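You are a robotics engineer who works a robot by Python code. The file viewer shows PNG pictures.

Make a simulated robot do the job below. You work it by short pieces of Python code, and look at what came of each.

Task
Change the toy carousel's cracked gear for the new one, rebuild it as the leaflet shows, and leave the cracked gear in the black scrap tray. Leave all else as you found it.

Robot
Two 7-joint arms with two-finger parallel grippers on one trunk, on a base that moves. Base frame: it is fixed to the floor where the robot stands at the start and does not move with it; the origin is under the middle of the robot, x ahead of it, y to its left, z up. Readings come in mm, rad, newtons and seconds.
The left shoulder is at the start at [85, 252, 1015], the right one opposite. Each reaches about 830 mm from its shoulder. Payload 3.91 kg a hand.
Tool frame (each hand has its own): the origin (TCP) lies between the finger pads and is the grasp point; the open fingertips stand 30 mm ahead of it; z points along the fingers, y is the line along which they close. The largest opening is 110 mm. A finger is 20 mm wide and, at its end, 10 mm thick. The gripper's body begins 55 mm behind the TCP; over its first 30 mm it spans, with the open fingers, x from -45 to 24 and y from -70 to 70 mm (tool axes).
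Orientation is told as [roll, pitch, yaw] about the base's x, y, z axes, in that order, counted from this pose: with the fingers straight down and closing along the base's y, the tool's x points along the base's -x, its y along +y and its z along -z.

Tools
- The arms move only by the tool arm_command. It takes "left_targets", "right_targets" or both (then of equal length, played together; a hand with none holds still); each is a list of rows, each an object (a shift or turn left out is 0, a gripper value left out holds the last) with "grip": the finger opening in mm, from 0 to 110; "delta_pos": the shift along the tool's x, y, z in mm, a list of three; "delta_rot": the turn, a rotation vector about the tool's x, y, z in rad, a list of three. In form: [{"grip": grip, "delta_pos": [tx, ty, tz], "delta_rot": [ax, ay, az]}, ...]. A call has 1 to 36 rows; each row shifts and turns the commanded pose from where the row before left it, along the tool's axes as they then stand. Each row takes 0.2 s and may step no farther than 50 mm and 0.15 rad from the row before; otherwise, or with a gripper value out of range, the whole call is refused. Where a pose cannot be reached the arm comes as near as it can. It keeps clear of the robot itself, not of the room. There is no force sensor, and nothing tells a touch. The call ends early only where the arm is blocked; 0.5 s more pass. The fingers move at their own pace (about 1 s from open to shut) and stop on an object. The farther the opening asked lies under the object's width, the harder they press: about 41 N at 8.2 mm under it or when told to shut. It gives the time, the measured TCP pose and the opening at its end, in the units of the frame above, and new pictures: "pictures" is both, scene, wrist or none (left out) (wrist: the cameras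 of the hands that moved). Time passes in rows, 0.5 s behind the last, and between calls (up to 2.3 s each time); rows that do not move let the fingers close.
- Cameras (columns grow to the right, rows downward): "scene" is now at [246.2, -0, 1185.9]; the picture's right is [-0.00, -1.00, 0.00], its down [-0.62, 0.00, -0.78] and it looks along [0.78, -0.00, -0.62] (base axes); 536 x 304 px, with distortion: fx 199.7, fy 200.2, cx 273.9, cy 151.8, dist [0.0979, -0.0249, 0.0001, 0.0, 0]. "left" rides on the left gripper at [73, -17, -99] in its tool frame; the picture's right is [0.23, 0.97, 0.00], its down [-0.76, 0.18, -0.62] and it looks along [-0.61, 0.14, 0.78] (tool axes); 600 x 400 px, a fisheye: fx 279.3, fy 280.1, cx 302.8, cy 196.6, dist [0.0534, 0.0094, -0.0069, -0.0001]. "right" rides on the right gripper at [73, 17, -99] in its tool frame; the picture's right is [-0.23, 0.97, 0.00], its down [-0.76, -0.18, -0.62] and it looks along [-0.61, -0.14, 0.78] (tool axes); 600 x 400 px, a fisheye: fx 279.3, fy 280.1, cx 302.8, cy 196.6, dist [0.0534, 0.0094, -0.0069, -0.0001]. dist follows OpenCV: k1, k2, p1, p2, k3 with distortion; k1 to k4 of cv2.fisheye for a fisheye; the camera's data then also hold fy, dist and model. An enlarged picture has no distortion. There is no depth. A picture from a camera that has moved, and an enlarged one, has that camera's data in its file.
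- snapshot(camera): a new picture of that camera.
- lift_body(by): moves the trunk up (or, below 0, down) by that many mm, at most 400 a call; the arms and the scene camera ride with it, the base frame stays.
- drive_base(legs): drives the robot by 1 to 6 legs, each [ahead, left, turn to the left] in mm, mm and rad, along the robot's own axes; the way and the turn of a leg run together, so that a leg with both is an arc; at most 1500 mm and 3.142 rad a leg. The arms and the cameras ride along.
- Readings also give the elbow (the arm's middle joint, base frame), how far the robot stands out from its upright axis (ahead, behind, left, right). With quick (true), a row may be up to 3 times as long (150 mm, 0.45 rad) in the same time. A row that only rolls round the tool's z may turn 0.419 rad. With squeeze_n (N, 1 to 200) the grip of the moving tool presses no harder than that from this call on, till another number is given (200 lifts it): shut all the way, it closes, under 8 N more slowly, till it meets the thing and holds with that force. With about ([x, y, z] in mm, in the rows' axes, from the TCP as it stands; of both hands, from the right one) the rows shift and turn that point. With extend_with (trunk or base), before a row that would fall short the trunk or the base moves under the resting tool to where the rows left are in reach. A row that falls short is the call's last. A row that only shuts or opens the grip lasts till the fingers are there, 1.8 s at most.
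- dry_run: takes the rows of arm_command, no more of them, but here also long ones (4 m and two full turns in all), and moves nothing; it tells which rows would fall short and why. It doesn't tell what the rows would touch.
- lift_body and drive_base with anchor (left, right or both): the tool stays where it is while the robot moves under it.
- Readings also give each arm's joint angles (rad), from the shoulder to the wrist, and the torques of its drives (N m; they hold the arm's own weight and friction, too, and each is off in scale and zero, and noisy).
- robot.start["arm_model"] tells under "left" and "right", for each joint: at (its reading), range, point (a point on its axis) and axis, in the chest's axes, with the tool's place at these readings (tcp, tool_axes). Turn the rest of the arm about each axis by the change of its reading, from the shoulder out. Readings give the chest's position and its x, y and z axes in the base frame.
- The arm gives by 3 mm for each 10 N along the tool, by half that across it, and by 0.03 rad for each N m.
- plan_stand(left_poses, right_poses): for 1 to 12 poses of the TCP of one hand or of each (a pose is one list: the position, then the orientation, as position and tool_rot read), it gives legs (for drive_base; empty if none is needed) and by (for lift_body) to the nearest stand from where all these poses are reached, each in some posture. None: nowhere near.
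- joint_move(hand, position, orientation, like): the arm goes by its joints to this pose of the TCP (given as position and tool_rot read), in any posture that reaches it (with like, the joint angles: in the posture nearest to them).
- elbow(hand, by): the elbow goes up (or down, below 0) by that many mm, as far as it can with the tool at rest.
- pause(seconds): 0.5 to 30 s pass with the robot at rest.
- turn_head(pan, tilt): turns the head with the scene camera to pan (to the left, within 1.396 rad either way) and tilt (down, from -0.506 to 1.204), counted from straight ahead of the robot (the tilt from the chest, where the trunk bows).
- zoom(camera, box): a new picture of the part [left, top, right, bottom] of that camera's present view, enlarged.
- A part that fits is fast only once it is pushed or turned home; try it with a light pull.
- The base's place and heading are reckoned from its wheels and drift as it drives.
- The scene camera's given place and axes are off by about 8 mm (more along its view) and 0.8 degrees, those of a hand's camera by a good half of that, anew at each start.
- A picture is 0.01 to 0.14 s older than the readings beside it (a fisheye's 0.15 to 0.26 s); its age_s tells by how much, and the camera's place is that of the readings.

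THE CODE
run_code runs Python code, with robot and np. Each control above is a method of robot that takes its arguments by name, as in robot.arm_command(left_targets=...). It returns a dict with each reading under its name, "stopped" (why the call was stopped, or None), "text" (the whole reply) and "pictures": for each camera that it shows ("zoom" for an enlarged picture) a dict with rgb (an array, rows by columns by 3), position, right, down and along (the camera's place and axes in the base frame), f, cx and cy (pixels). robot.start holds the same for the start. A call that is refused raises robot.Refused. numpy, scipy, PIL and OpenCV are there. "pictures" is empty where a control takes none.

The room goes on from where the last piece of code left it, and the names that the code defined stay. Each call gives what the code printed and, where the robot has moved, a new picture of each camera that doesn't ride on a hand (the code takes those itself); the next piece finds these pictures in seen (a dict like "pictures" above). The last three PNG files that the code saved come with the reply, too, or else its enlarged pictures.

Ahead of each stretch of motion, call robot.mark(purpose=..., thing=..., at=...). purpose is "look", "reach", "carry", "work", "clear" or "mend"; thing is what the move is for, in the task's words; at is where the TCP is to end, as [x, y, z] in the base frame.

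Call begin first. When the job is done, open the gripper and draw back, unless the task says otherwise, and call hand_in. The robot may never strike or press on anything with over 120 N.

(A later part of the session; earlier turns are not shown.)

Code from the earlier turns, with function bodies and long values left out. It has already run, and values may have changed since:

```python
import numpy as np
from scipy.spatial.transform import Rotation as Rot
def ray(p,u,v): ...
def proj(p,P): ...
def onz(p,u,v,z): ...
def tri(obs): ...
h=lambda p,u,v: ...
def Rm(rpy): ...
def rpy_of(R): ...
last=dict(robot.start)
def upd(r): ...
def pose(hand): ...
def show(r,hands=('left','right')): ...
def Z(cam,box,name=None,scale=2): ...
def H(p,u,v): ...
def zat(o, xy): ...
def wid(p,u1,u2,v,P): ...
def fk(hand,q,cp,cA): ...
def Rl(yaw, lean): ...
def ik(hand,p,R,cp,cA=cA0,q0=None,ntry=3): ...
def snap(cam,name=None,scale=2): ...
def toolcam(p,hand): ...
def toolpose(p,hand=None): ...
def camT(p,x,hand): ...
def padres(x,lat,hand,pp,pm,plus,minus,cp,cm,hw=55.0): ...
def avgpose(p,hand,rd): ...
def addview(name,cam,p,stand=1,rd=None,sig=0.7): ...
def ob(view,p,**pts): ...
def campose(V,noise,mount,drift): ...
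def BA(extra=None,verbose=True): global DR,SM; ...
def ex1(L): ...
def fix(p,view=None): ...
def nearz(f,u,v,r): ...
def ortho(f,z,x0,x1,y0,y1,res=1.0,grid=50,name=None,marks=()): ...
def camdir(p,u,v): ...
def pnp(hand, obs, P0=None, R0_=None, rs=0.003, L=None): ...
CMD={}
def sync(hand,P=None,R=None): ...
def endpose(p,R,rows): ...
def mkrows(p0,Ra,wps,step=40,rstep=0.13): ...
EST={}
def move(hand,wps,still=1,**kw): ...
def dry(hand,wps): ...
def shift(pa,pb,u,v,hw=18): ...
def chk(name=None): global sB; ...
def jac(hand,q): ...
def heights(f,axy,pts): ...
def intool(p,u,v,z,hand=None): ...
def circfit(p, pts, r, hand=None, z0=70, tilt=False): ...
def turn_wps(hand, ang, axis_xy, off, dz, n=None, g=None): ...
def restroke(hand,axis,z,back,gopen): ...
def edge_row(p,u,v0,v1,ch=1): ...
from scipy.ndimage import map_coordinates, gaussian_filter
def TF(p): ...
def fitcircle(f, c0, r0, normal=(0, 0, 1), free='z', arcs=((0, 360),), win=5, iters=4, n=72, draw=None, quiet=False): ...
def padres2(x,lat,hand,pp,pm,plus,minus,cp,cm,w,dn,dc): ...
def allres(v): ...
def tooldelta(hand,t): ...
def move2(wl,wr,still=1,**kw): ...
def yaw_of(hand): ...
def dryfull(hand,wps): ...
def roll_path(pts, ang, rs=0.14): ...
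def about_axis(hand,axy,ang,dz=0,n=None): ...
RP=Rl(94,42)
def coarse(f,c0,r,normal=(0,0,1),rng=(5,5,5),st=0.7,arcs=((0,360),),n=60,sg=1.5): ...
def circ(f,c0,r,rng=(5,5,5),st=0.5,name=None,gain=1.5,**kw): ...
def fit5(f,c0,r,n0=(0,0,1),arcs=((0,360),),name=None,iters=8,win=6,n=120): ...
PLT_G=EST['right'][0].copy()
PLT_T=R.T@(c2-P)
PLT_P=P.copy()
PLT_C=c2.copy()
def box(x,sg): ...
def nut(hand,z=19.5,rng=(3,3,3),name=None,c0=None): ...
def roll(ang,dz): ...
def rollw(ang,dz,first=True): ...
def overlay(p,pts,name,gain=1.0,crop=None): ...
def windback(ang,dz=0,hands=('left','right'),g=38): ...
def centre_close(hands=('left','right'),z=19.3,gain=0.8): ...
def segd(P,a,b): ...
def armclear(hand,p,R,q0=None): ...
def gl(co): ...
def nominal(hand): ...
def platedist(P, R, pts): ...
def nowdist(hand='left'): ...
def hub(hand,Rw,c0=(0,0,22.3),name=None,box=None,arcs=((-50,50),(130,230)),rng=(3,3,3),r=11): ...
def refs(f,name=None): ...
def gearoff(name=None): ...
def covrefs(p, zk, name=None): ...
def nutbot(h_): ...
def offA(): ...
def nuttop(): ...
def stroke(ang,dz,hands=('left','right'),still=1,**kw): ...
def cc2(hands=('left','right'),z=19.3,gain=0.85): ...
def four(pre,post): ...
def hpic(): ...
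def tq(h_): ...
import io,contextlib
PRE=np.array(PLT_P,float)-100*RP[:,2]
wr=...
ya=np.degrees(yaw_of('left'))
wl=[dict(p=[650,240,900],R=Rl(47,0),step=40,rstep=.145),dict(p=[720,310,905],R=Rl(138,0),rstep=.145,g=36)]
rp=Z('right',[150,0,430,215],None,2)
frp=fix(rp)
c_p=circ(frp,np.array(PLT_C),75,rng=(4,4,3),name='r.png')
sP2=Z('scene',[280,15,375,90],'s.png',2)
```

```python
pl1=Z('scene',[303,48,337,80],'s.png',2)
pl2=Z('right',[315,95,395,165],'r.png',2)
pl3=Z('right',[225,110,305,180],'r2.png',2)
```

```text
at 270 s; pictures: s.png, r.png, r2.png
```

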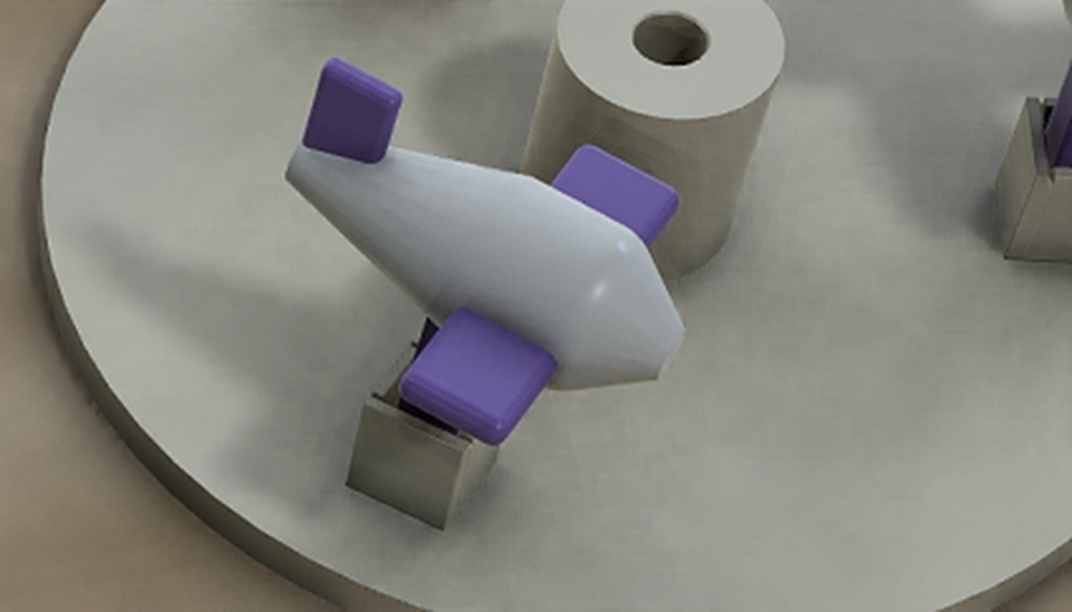

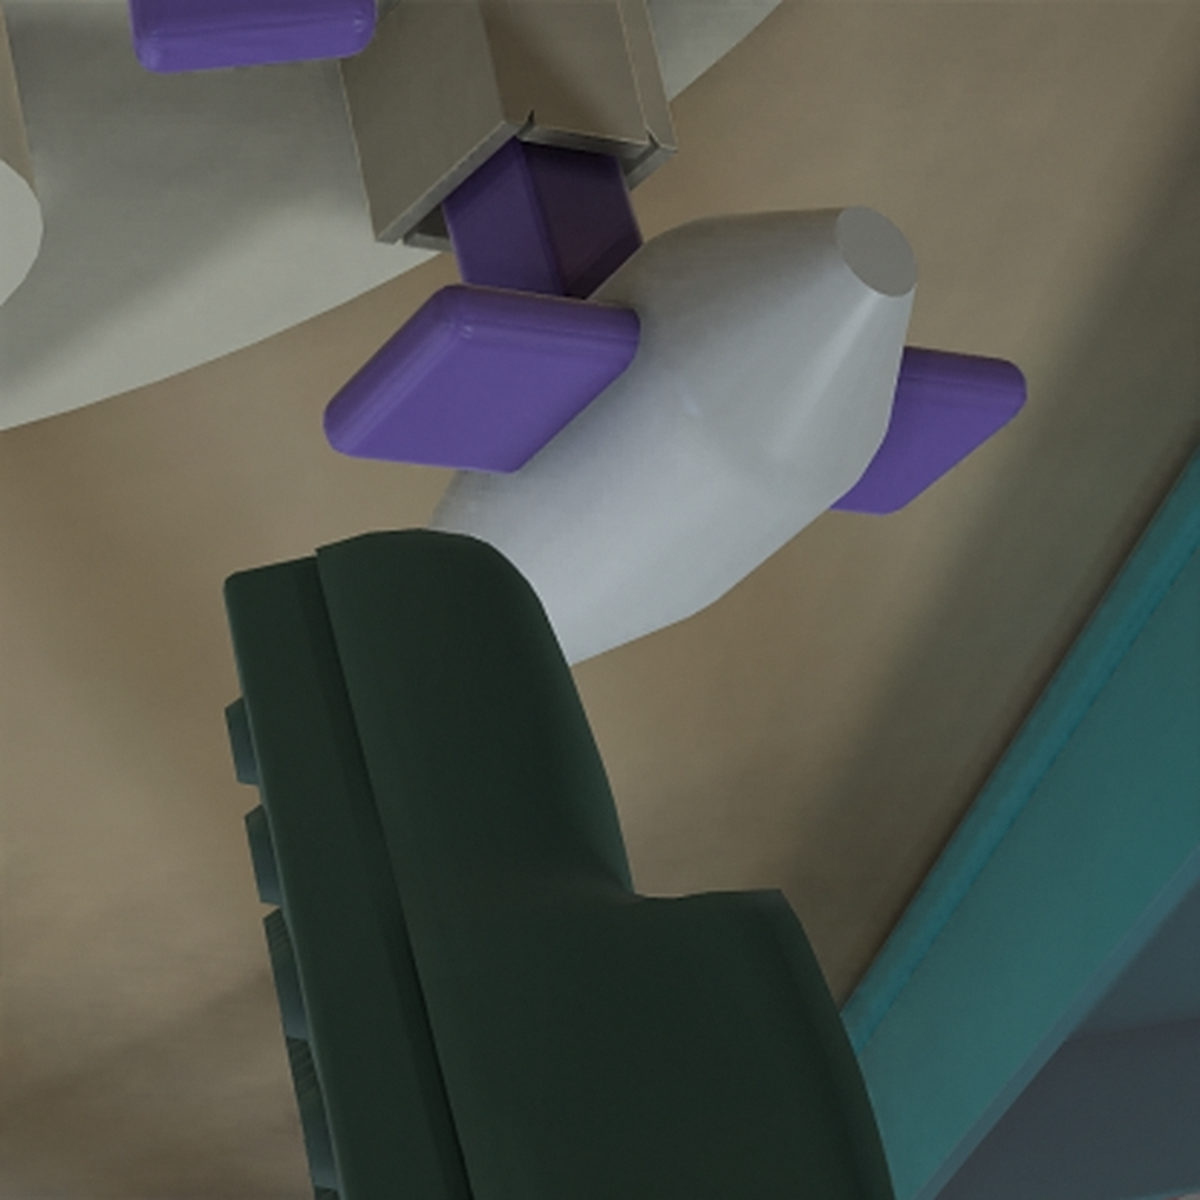

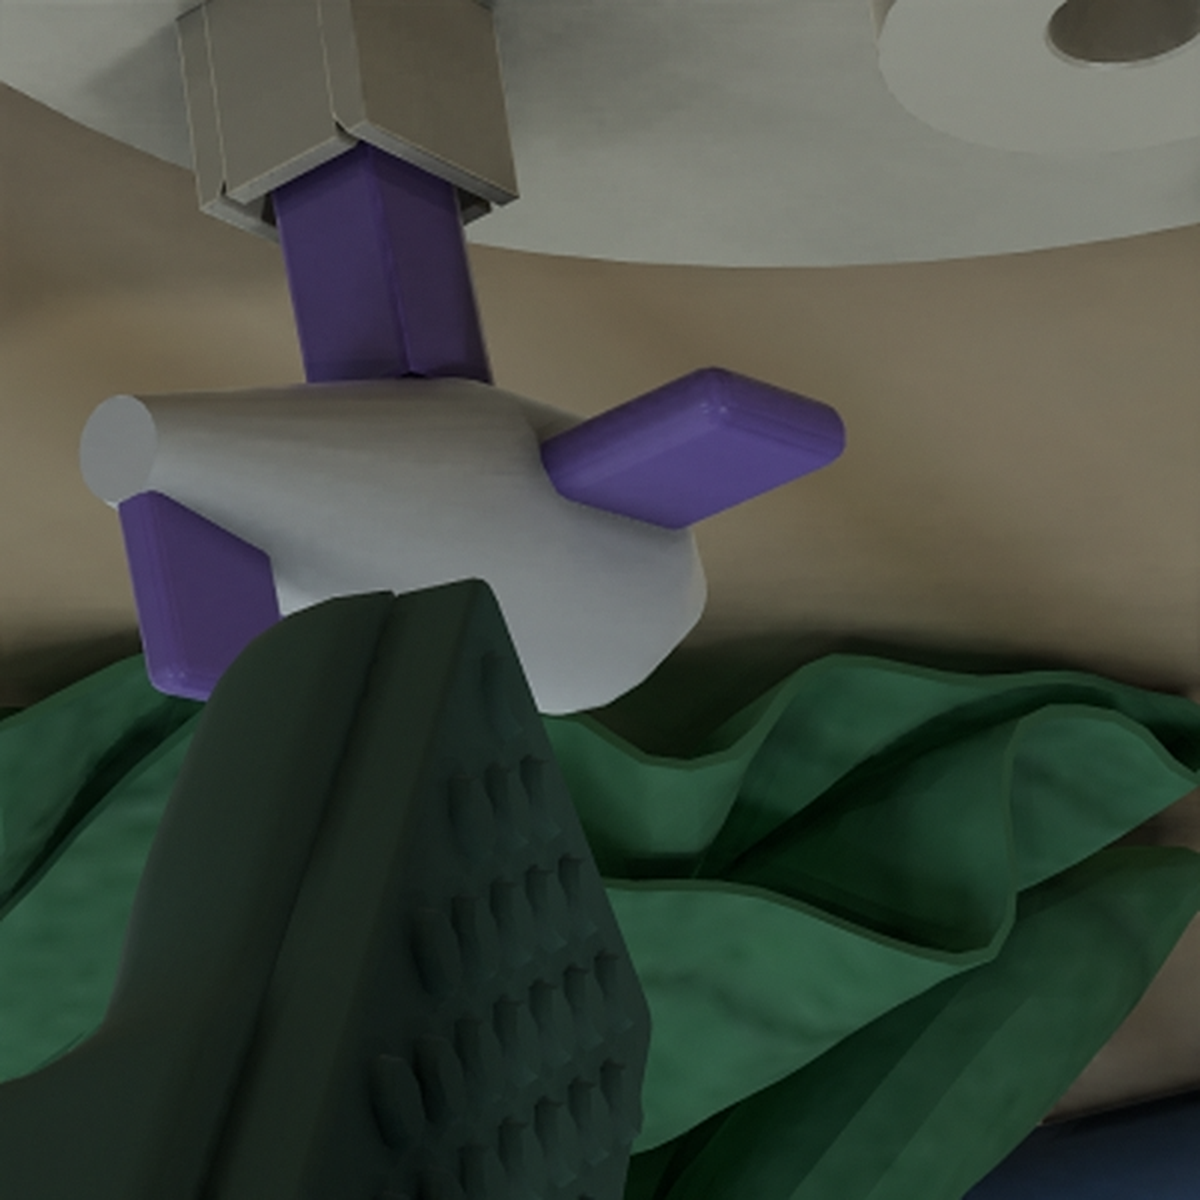

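```python
f1_=fix(pl1);f2_=fix(pl2);f3_=fix(pl3);fsP=fix(sP2)
print('nudged nose',tri([H(f1_,671,355),H(f2_,876,252)]))
print('nudged inner wing front corner',tri([H(f1_,676,198),H(f2_,452,312)]))
print('nudged inner wing rear corner',tri([H(f1_,588,148),H(f2_,335,432)]))
print('nudged outer wing front corner',tri([H(f1_,498,432),H(f2_,1016,392)]))
print('other tail',tri([H(fsP,513,101),H(f3_,120,448)]))
print('other inner wing corners',tri([H(fsP,470,182),H(f3_,714,392)]),tri([H(fsP,436,198),H(f3_,838,432)]))
print('third plane nose/tail',tri([H(fsP,750,311),H(frp,791,543)]))
```

```text
nudged nose (array([ 852.25, -123.68,  797.16]), [0.6, 0.6])
nudged inner wing front corner (array([ 876.83, -127.17,  797.42]), [0.6, 0.6])
nudged inner wing rear corner (array([ 883.51, -117.32,  798.56]), [0.5, 0.5])
nudged outer wing front corner (array([ 840.14, -102.39,  797.56]), [0.6, 0.6])
other tail (array([ 971.97, -130.43,  801.39]), [0.8, 0.8])
other inner wing corners (array([ 941.15, -115.24,  798.08]), [0.4, 0.4]) (array([ 935.48, -104.99,  797.35]), [0.5, 0.5])
third plane nose/tail (array([ 885.47, -186.04,  800.81]), [0.2, 0.2])
at 270 s; pictures: none, as the robot has not moved
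```

```python
tgtP=c_p-RP@PLT_T+[0,0,0.5];err_=EST['right'][0]-CMD['right'][0];print(tgtP,err_)
move('right',[dict(p=tgtP-err_-35*RP[:,2],step=35)],still=3)
def plat(name='r.png',c0=None):
    p=Z('right',[150,0,430,215],None,2);f=fix(p)
    c=circ(f,c_p if c0 is None else c0,75,rng=(3,3,3),name=name)
    t=EST['right'][1].T@(c-EST['right'][0]);print('tool',t);return c,t
c_p2,t_=plat()
```

```text
[ 914.19 -146.6   798.98] [ 1.06 -1.06  0.91]
right cmd [ 914.77 -168.9   824.08] est [ 917.12 -169.27  824.55] err [ 2.35 -0.37  0.47] rot err mrad [-4.63  6.53  3.47] w 37.5 stopped None
   q [2.014, 0.628, -1.417, 1.159, 2.107, -1.279, -1.225] tau [17.32, 1.27, 7.92, 0.05, 0.63, 0.19, 0.02] chest [344.6, 0.9, 1027.0] t 271.0
circle [ 913.39 -131.69  764.55] r 75 median res px 0.02
tool [11.8   0.56 69.91]
at 271 s; pictures: scene, r.png
```

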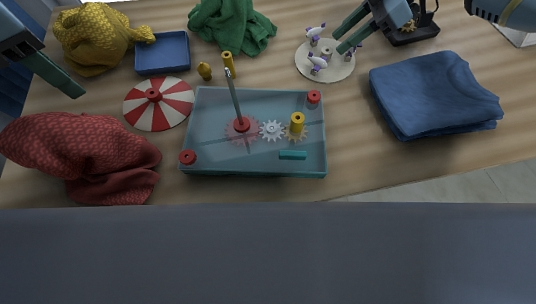

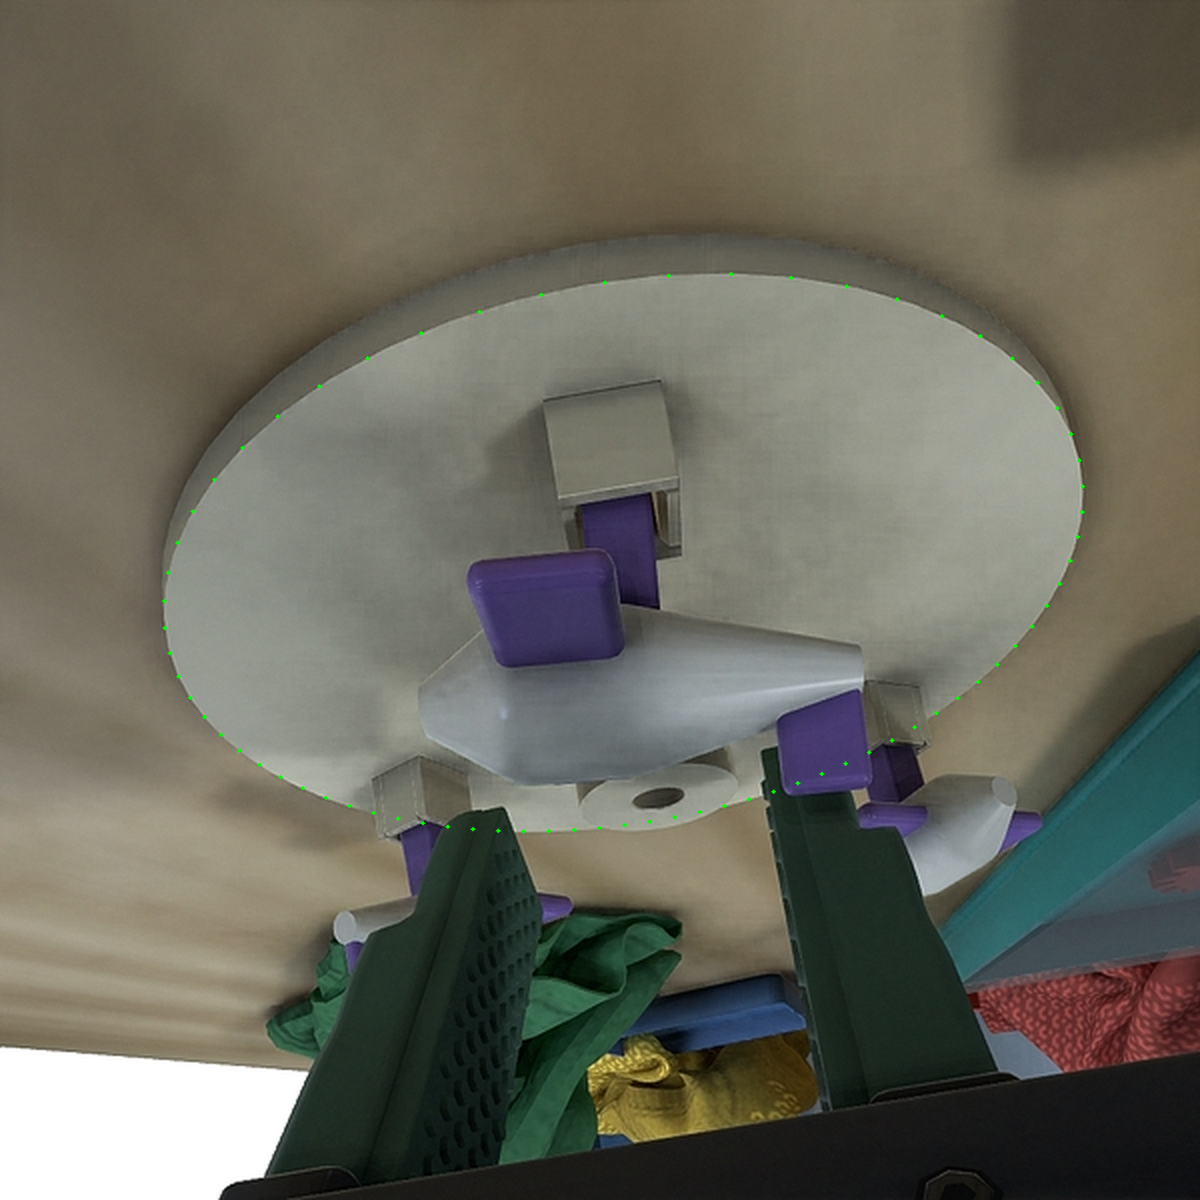

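```python
d_=tooldelta('right',t_-np.array([11.95,0,34.8]))
move('right',[dict(d=d_*0.6),dict(d=d_*0.4)],still=3)
c_p3,t_=plat()
sP3=Z('scene',[290,25,365,85],'s.png',2)
```

```text
right cmd [ 912.57 -145.4   798.09] est [ 913.33 -145.14  798.23] err [0.76 0.26 0.14] rot err mrad [-5.18  7.19  2.25] w 37.5 stopped None
   q [1.99, 0.593, -1.459, 1.171, 2.103, -1.204, -1.216] tau [17.79, 0.64, 8.36, 0.24, 0.62, 0.13, -0.01] chest [344.7, 0.9, 1026.9] t 272.1
circle [ 912.95 -132.37  764.68] r 75 median res px 0.03
tool [12.8  -0.79 33.53]
at 272 s; pictures: scene, r.png, s.png
```

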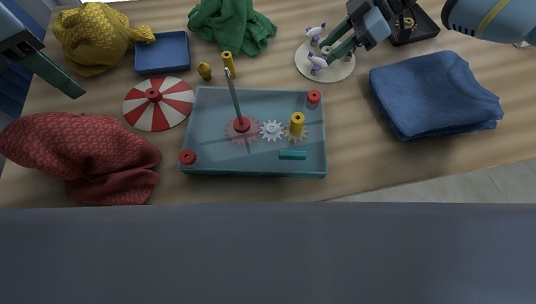

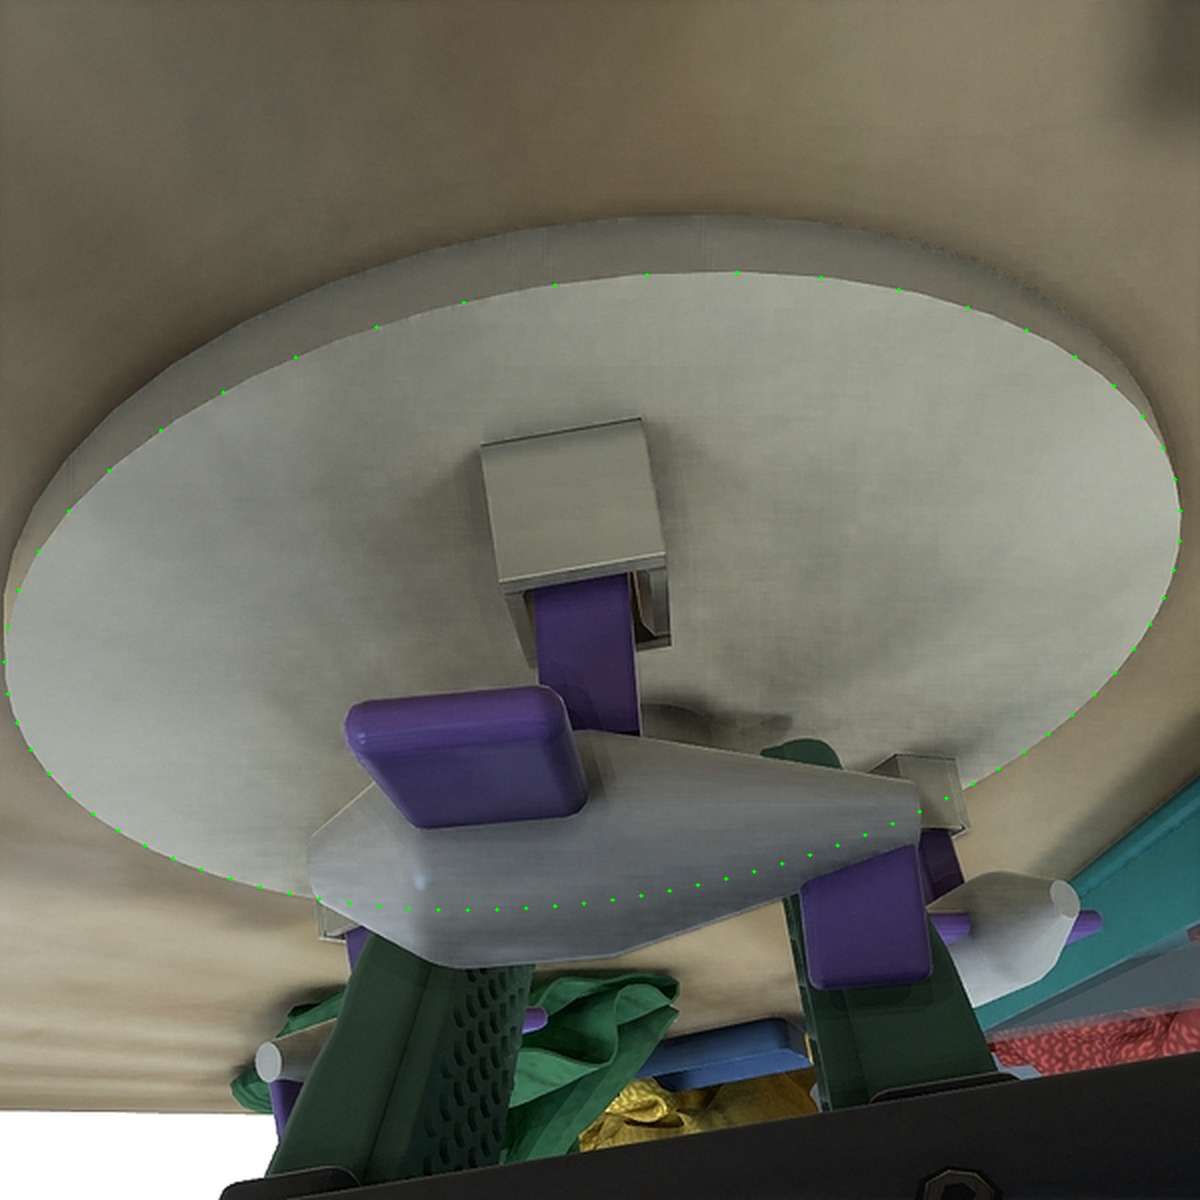

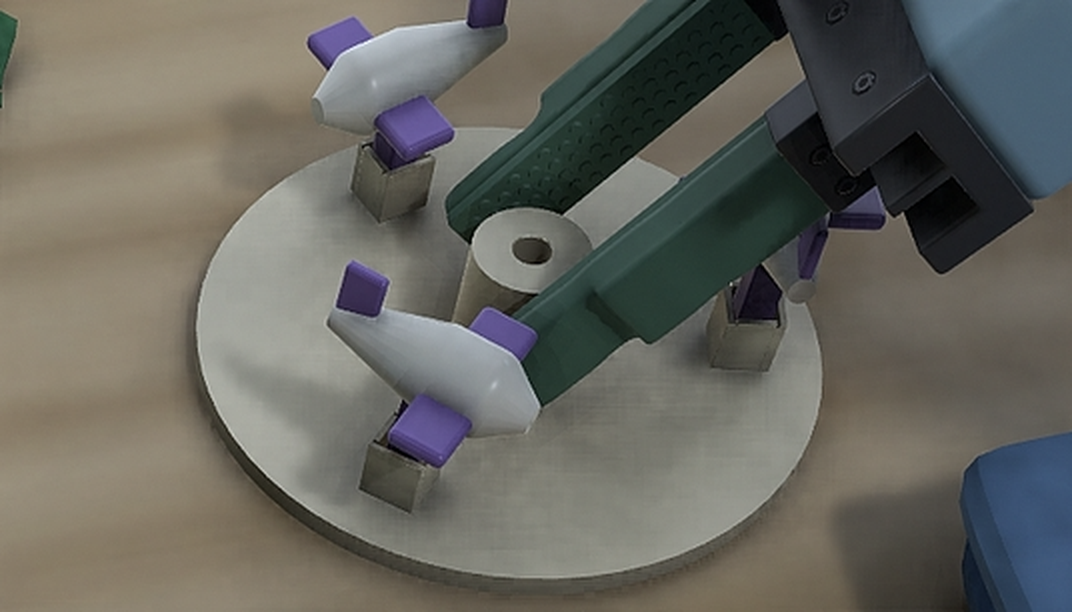

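```python
move('right',[dict(d=0.8*tooldelta('right',t_-np.array([11.95,0,34.8])),g=30),dict(g=0)],still=1,squeeze_n=200)
robot.mark(purpose='carry',thing='platform',at=[704,47,838])
move('right',[dict(d=[0,0,6]),dict(d=[0,0,18]),dict(d=[0,0,25])],still=2)
c_p4,t_=plat(c0=EST['right'][0]+EST['right'][1]@np.array([11.95,0,34.8]))
sX=Z('scene',[210,60,270,145],'s.png',2);fX=fix(sX)
rh=circ(fX,np.array([704,61.5,800.]),15.2,rng=(3,3,0),free='r',arcs=((110,340),),name='s.png')
```

```text
right cmd [ 913.28 -146.53  798.39] est [ 914.19 -146.79  798.23] err [ 0.9  -0.25 -0.16] rot err mrad [-5.15  6.58  2.89] w 26.2 stopped None
   q [1.988, 0.593, -1.457, 1.164, 2.103, -1.208, -1.222] tau [17.93, 0.11, 7.68, 0.12, 0.67, 0.18, 0.07] chest [344.6, 0.8, 1026.9] t 273.0
right cmd [ 913.28 -146.53  847.39] est [ 914.39 -146.1   847.51] err [1.1  0.43 0.12] rot err mrad [-6.21  7.36  2.53] w 26.2 stopped None
   q [2.053, 0.604, -1.419, 1.194, 2.101, -1.272, -1.15] tau [18.71, 0.04, 8.72, -0.2, 0.92, 0.2, -0.05] chest [344.9, 0.8, 1026.9] t 274.1
circle [ 913.37 -132.77  813.87] r 75 median res px 0.2
tool [12.39 -0.22 34.02]
circle [705.21  61.13 800.  ] r 15.9 median res px 0.19
at 274 s; pictures: scene, r.png, s.png
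```

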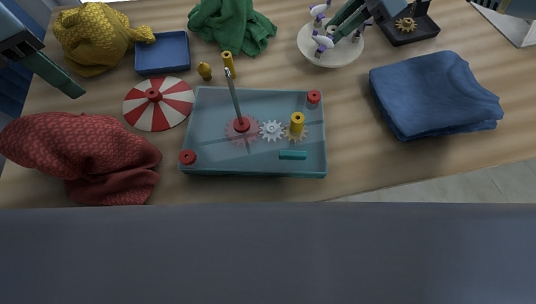

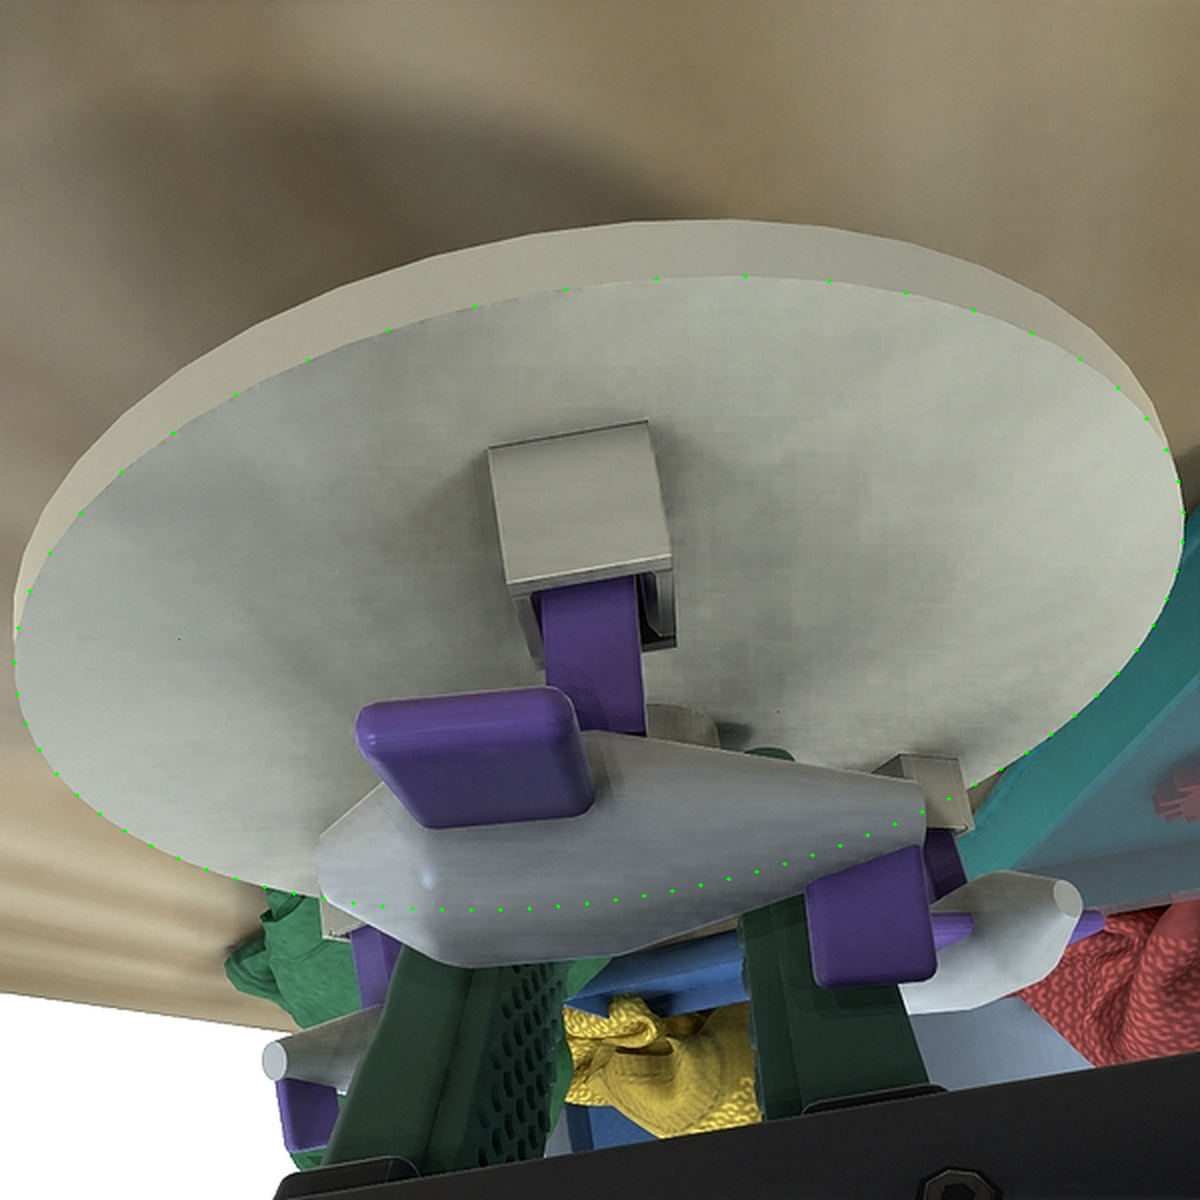

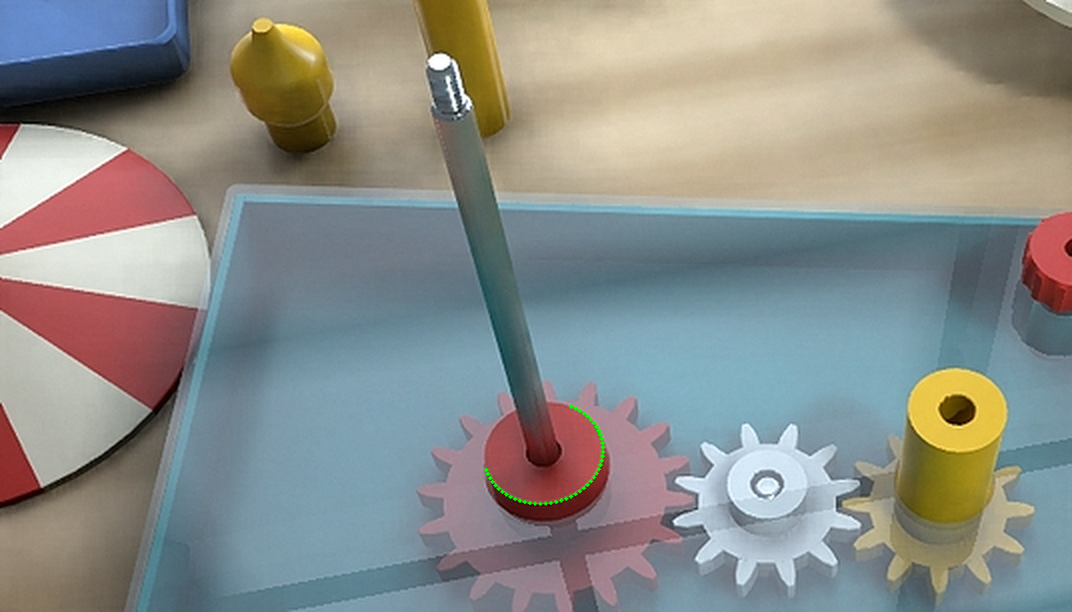

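```python
PT=t_.copy()
o_,d_=ray(*H(fX,440,62));print('tip',o_+d_*(705.2-o_[0])/d_[0])
off_=RP@PT;tg_=np.array([705.0,61.3,934+9+5])-off_;print(tg_)
wP=[dict(d=[-5,0,60],step=32),dict(p=[880,-115,960],step=40),dict(p=[820,-60,992],step=42),dict(p=tg_+[25,-22,11],step=42),dict(p=tg_+[3,-3,6],step=18),dict(p=tg_,step=8)]
dryfull('right',wP+[dict(p=tg_-[0,0,145],step=30)])
move('right',wP,still=3)
rq=Z('right',[150,0,430,215],'r.png',2);frq=fix(rq)
sQ=Z('scene',[150,10,310,150],'s.png',2)
```

```text
tip [705.2   61.32 933.7 ]
[705.73  47.76 981.57]
18 every row is in reach
right cmd [705.73  47.76 981.57] est [705.72  47.82 982.91] err [-0.01  0.06  1.34] rot err mrad [0.94 4.59 2.36] w 26.2 stopped None
   q [2.389, 0.487, -1.473, 1.957, 1.943, -0.956, -0.178] tau [14.34, 0.26, 9.47, -3.22, 0.19, 0.76, -0.03] chest [344.5, -1.0, 1027.7] t 277.4
at 277 s; pictures: scene, r.png, s.png
```

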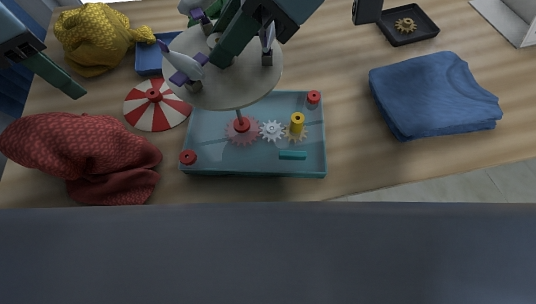

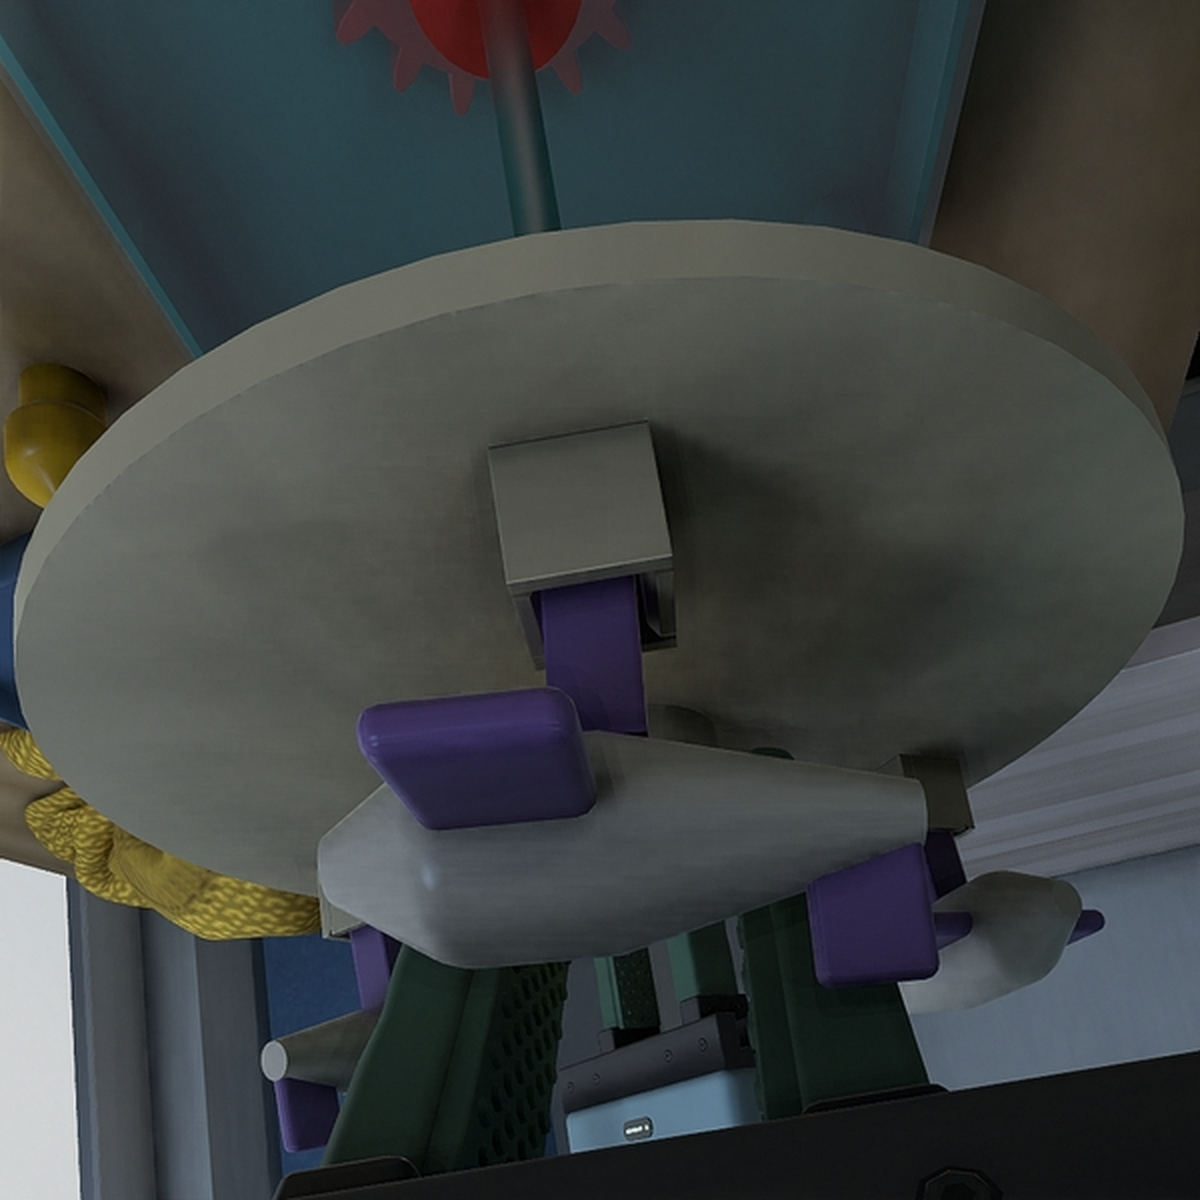

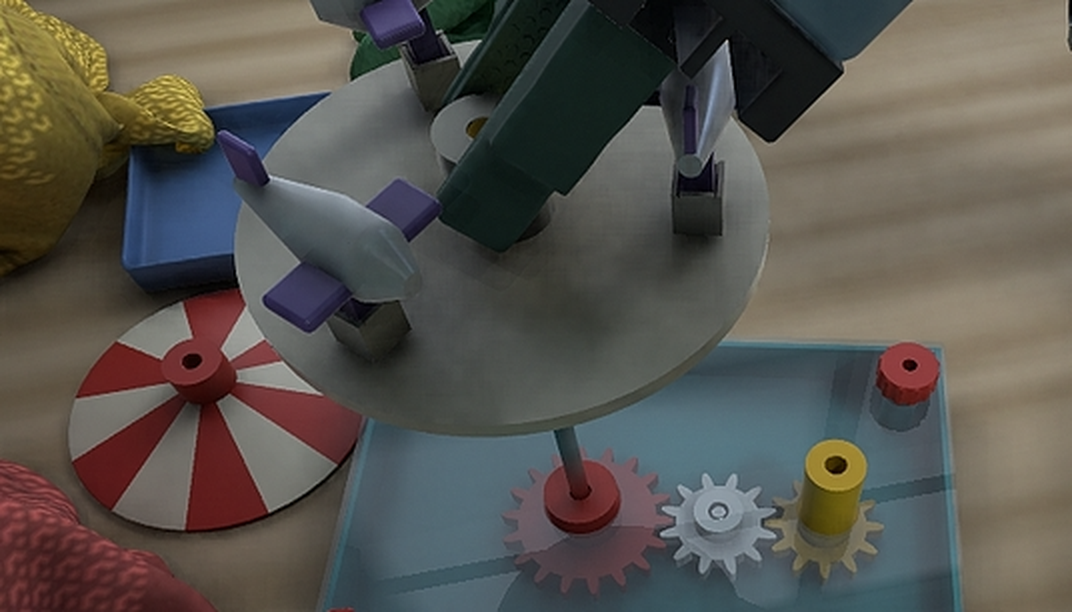

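```python
def platoff(names=('r.png','s.png')):
    cw=EST['right'][0]+EST['right'][1]@PT
    fr_=fix(Z('right',[150,0,430,215],None,2));c1,n1=fit5(fr_,cw,75,arcs=((0,20),(160,360)))
    c1b=circ(fr_,cw,75,rng=(1,1,1),arcs=((0,20),(160,360)))
    fh_=fix(Z('right',[215,0,315,70],None,2));out={}
    try:
        h1=circ(fh_,np.array([705,61.3,800.]),15.9,rng=(3,3,0),free='',arcs=((15,70),(110,165)),name=names[0]);out['hand']=h1-c1b
    except Exception as e: print(e)
    fs_=fix(Z('scene',[150,10,310,150],None,2));c2=circ(fs_,cw,75,rng=(3,3,3),name=names[1],arcs=((60,300),))
    h2=circ(fix(Z('scene',[222,108,262,142],None,2)),np.array([705,61.3,800.]),15.9,rng=(3,3,0),free='',arcs=((110,340),))
    out['scene']=h2-c2;print(out,'cw',cw)
    return out
platoff()
```

```text
c [704.78  61.36 949.33] normal mrad [  -1.6   -6.2 1000. ] med 0.07
circle [704.81  61.17 949.24] r 75 median res px 0.21
circle [701.87  58.01 800.  ] r 15.9 median res px 0.0
circle [702.51  61.01 948.71] r 75 median res px 0.18
circle [704.84  60.93 800.  ] r 15.9 median res px 0.02
{'hand': array([  -2.94,   -3.16, -149.24]), 'scene': array([   2.33,   -0.08, -148.71])} cw [704.8   61.39 949.36]
at 277 s; pictures: r.png, s.png
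```

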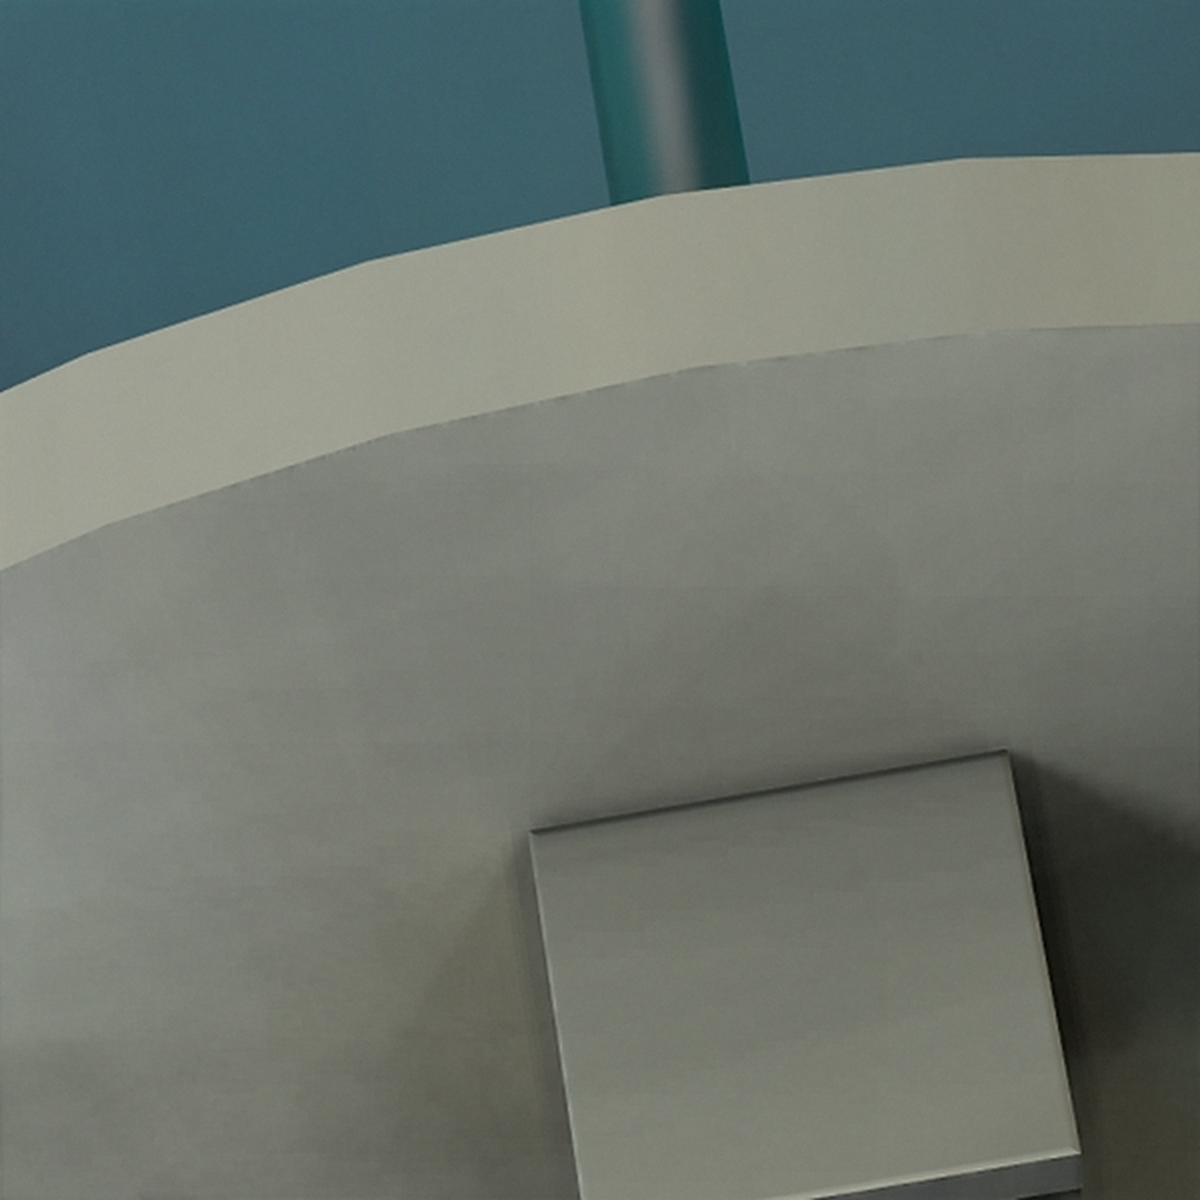

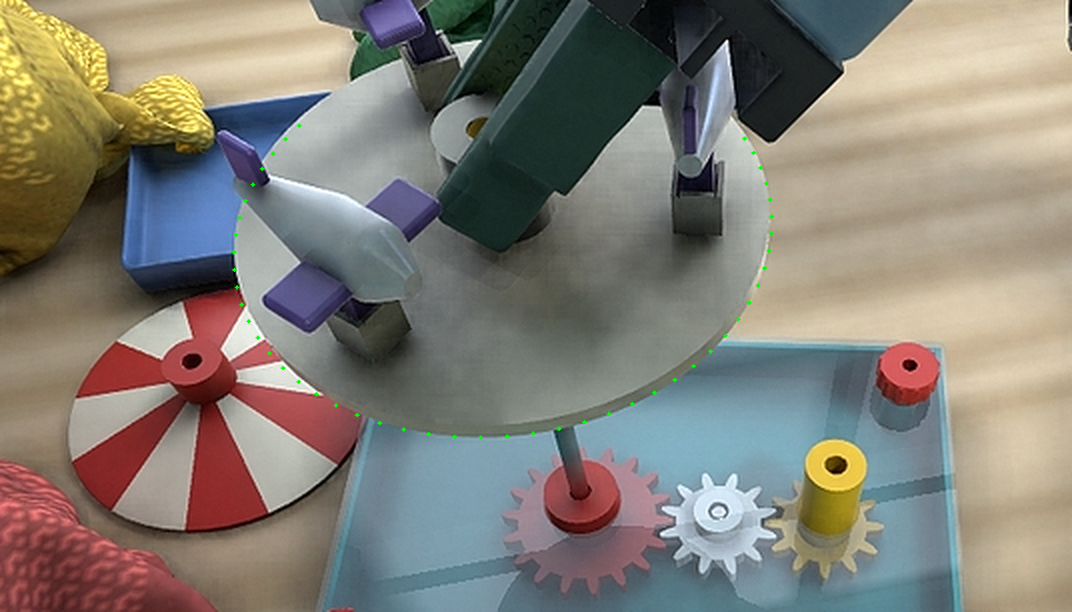

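```python
def platoff():
    cw=EST['right'][0]+EST['right'][1]@PT
    fr_=fix(Z('right',[150,0,430,215],None,2));c1=circ(fr_,cw,75,rng=(1,1,1),arcs=((0,20),(160,360)))
    fh_=fix(Z('right',[215,0,315,70],None,2));im=gaussian_filter(fh_['rgb'].astype(float),(1,1,0));xs_=[]
    for zz in np.arange(max(cw[2]-125,803),cw[2]-92,4):
        e=[]
        for sg in (-1,1):
            ts=np.arange(-2.5,2.5,0.02);uv=proj(fh_,np.stack([705+sg*4+ts,0*ts+61.2,0*ts+zz],1))
            if uv.min()<3: break
            v=np.stack([map_coordinates(im[...,k_],[uv[:,1],uv[:,0]],order=1) for k_ in range(3)],-1);g=np.linalg.norm(v[10:]-v[:-10],axis=1);e.append(705+sg*4+ts[g.argmax()+5])
        if len(e)==2: xs_.append((zz,round(np.mean(e),2),round(e[1]-e[0],2)))
    print('axle x',xs_)
    fs_=fix(Z('scene',[150,10,310,150],None,2));c2=circ(fs_,cw-[0,0,5],75,rng=(2,2,0),name='s.png',arcs=((115,260),),free='')
    c3=circ(fs_,cw,75,rng=(2,2,0),arcs=((60,85),(275,300)),free='')
    h2=circ(fix(Z('scene',[222,108,262,142],None,2)),np.array([705,61.3,800.]),15.9,rng=(3,3,0),free='',arcs=((110,340),))
    print('hand: platform',c1,'scene: hub - platform',h2-c2,h2-c3)
    return fr_
fr_=platoff()
h1=circ(fr_,np.array([705,61.3,800.]),15.9,rng=(3,3,0),free='',arcs=((35,70),(110,150)),name='r.png')
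```

```text
circle [704.81  61.17 949.23] r 75 median res px 0.22
axle x [(np.float64(848.3555189344344), np.float64(705.16), np.float64(8.0)), (np.float64(852.3555189344344), np.float64(705.17), np.float64(7.9)), (np.float64(856.3555189344344), np.float64(705.57), np.float64(8.86))]
circle [705.67  61.45 944.36] r 75 median res px 0.05
circle [704.63  61.35 949.36] r 75 median res px 0.04
circle [704.84  60.92 800.  ] r 15.9 median res px 0.11
hand: platform [704.81  61.17 949.23] scene: hub - platform [  -0.83   -0.53 -144.36] [   0.2    -0.43 -149.36]
circle [705.54  61.91 800.  ] r 15.9 median res px 0.11
at 277 s; pictures: s.png, r.png
```

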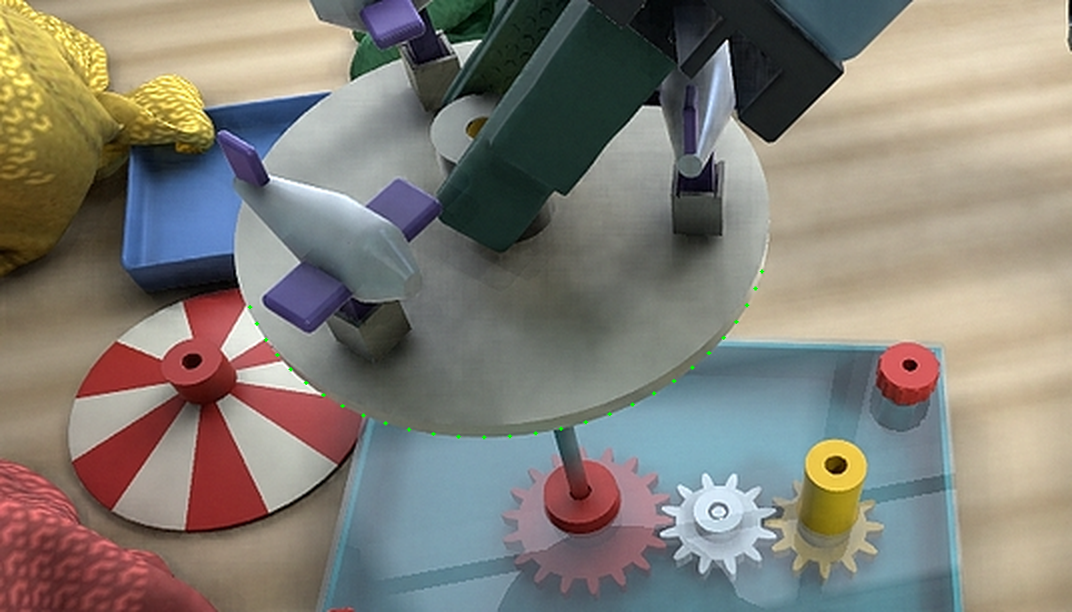

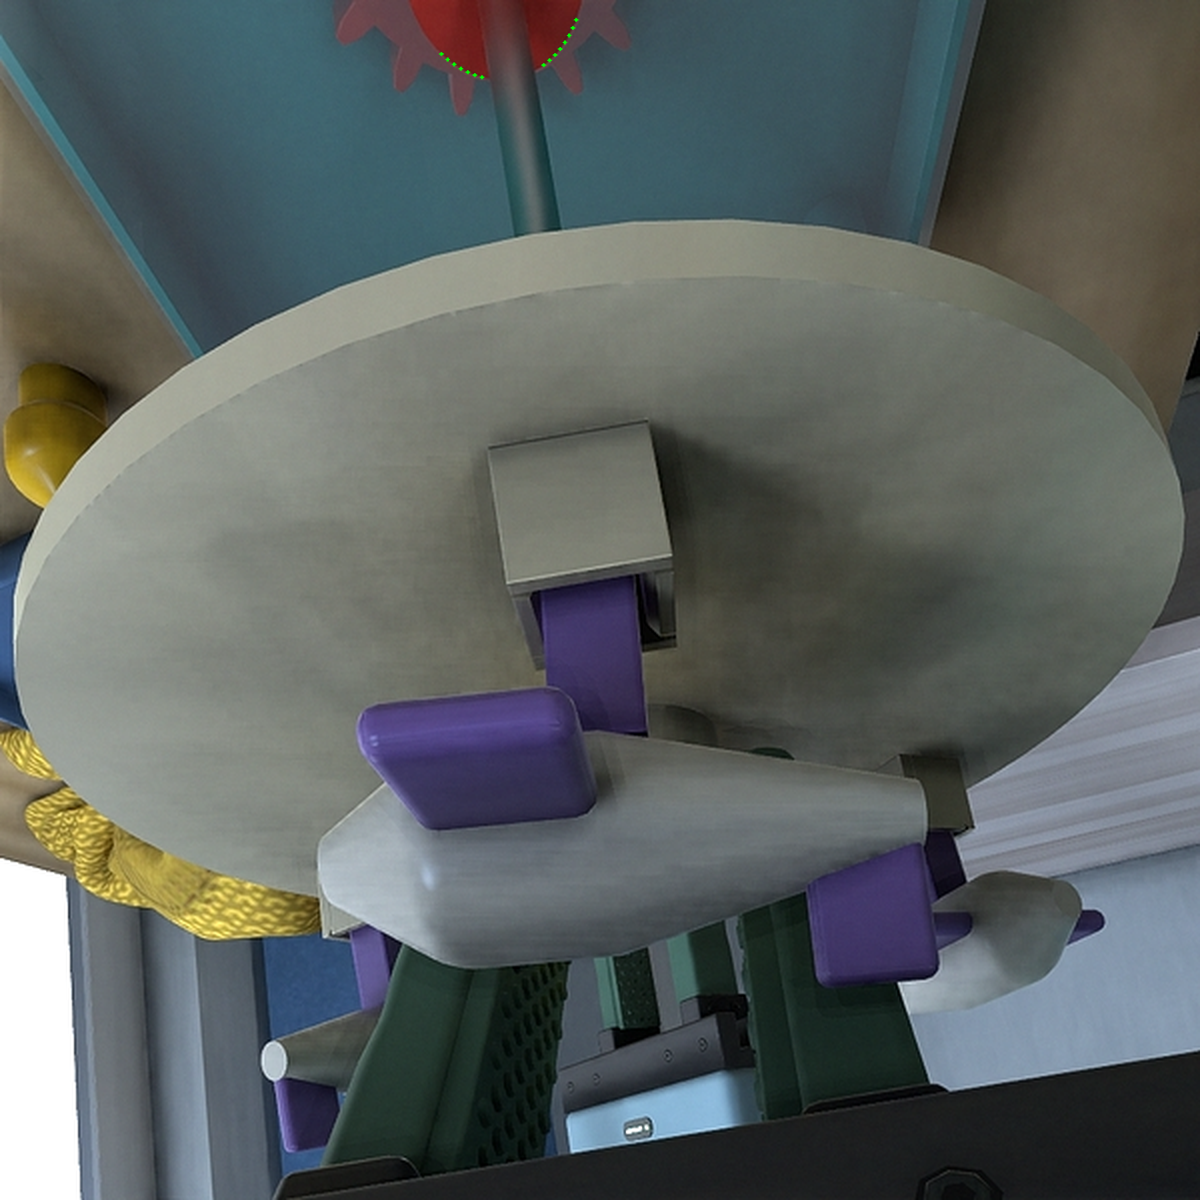

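```python
def down(hand,steps,lim=2.2,e0=None,still=1):
    e0=(EST[hand][0]-CMD[hand][0])[2] if e0 is None else e0
    for st_ in steps:
        with contextlib.redirect_stdout(io.StringIO()): r_=move(hand,[dict(d=d) for d in st_],still=still)
        e=EST[hand][0]-CMD[hand][0];print(CMD[hand][0],'err',e,'rot',Rot.from_matrix(EST[hand][1]@CMD[hand][1].T).as_rotvec()*1000,last[hand+'_joint torques'],r_['stopped'])
        if e[2]-e0>lim or r_['stopped']: print('HELD UP');return False
    return True
down('right',[[[0.3,-0.1,-8],[0,0,-4],[0,0,-3]],[[0,0,-4],[0,0,-3],[0,0,-3.5]]])
sQ=Z('scene',[150,10,310,150],'s.png',2)
```

```text
[706.03  47.66 966.57] err [-0.53 -0.1   3.32] rot [0.82 3.31 0.65] [14.5, 0.23, 8.72, -2.24, 0.14, 0.88, 0.02] None
[706.03  47.66 956.07] err [ 0.9  -0.34  0.92] rot [1.5  4.85 0.89] [14.23, 0.22, 9.0, -2.86, 0.08, 0.85, -0.02] None
at 279 s; pictures: scene, s.png
```

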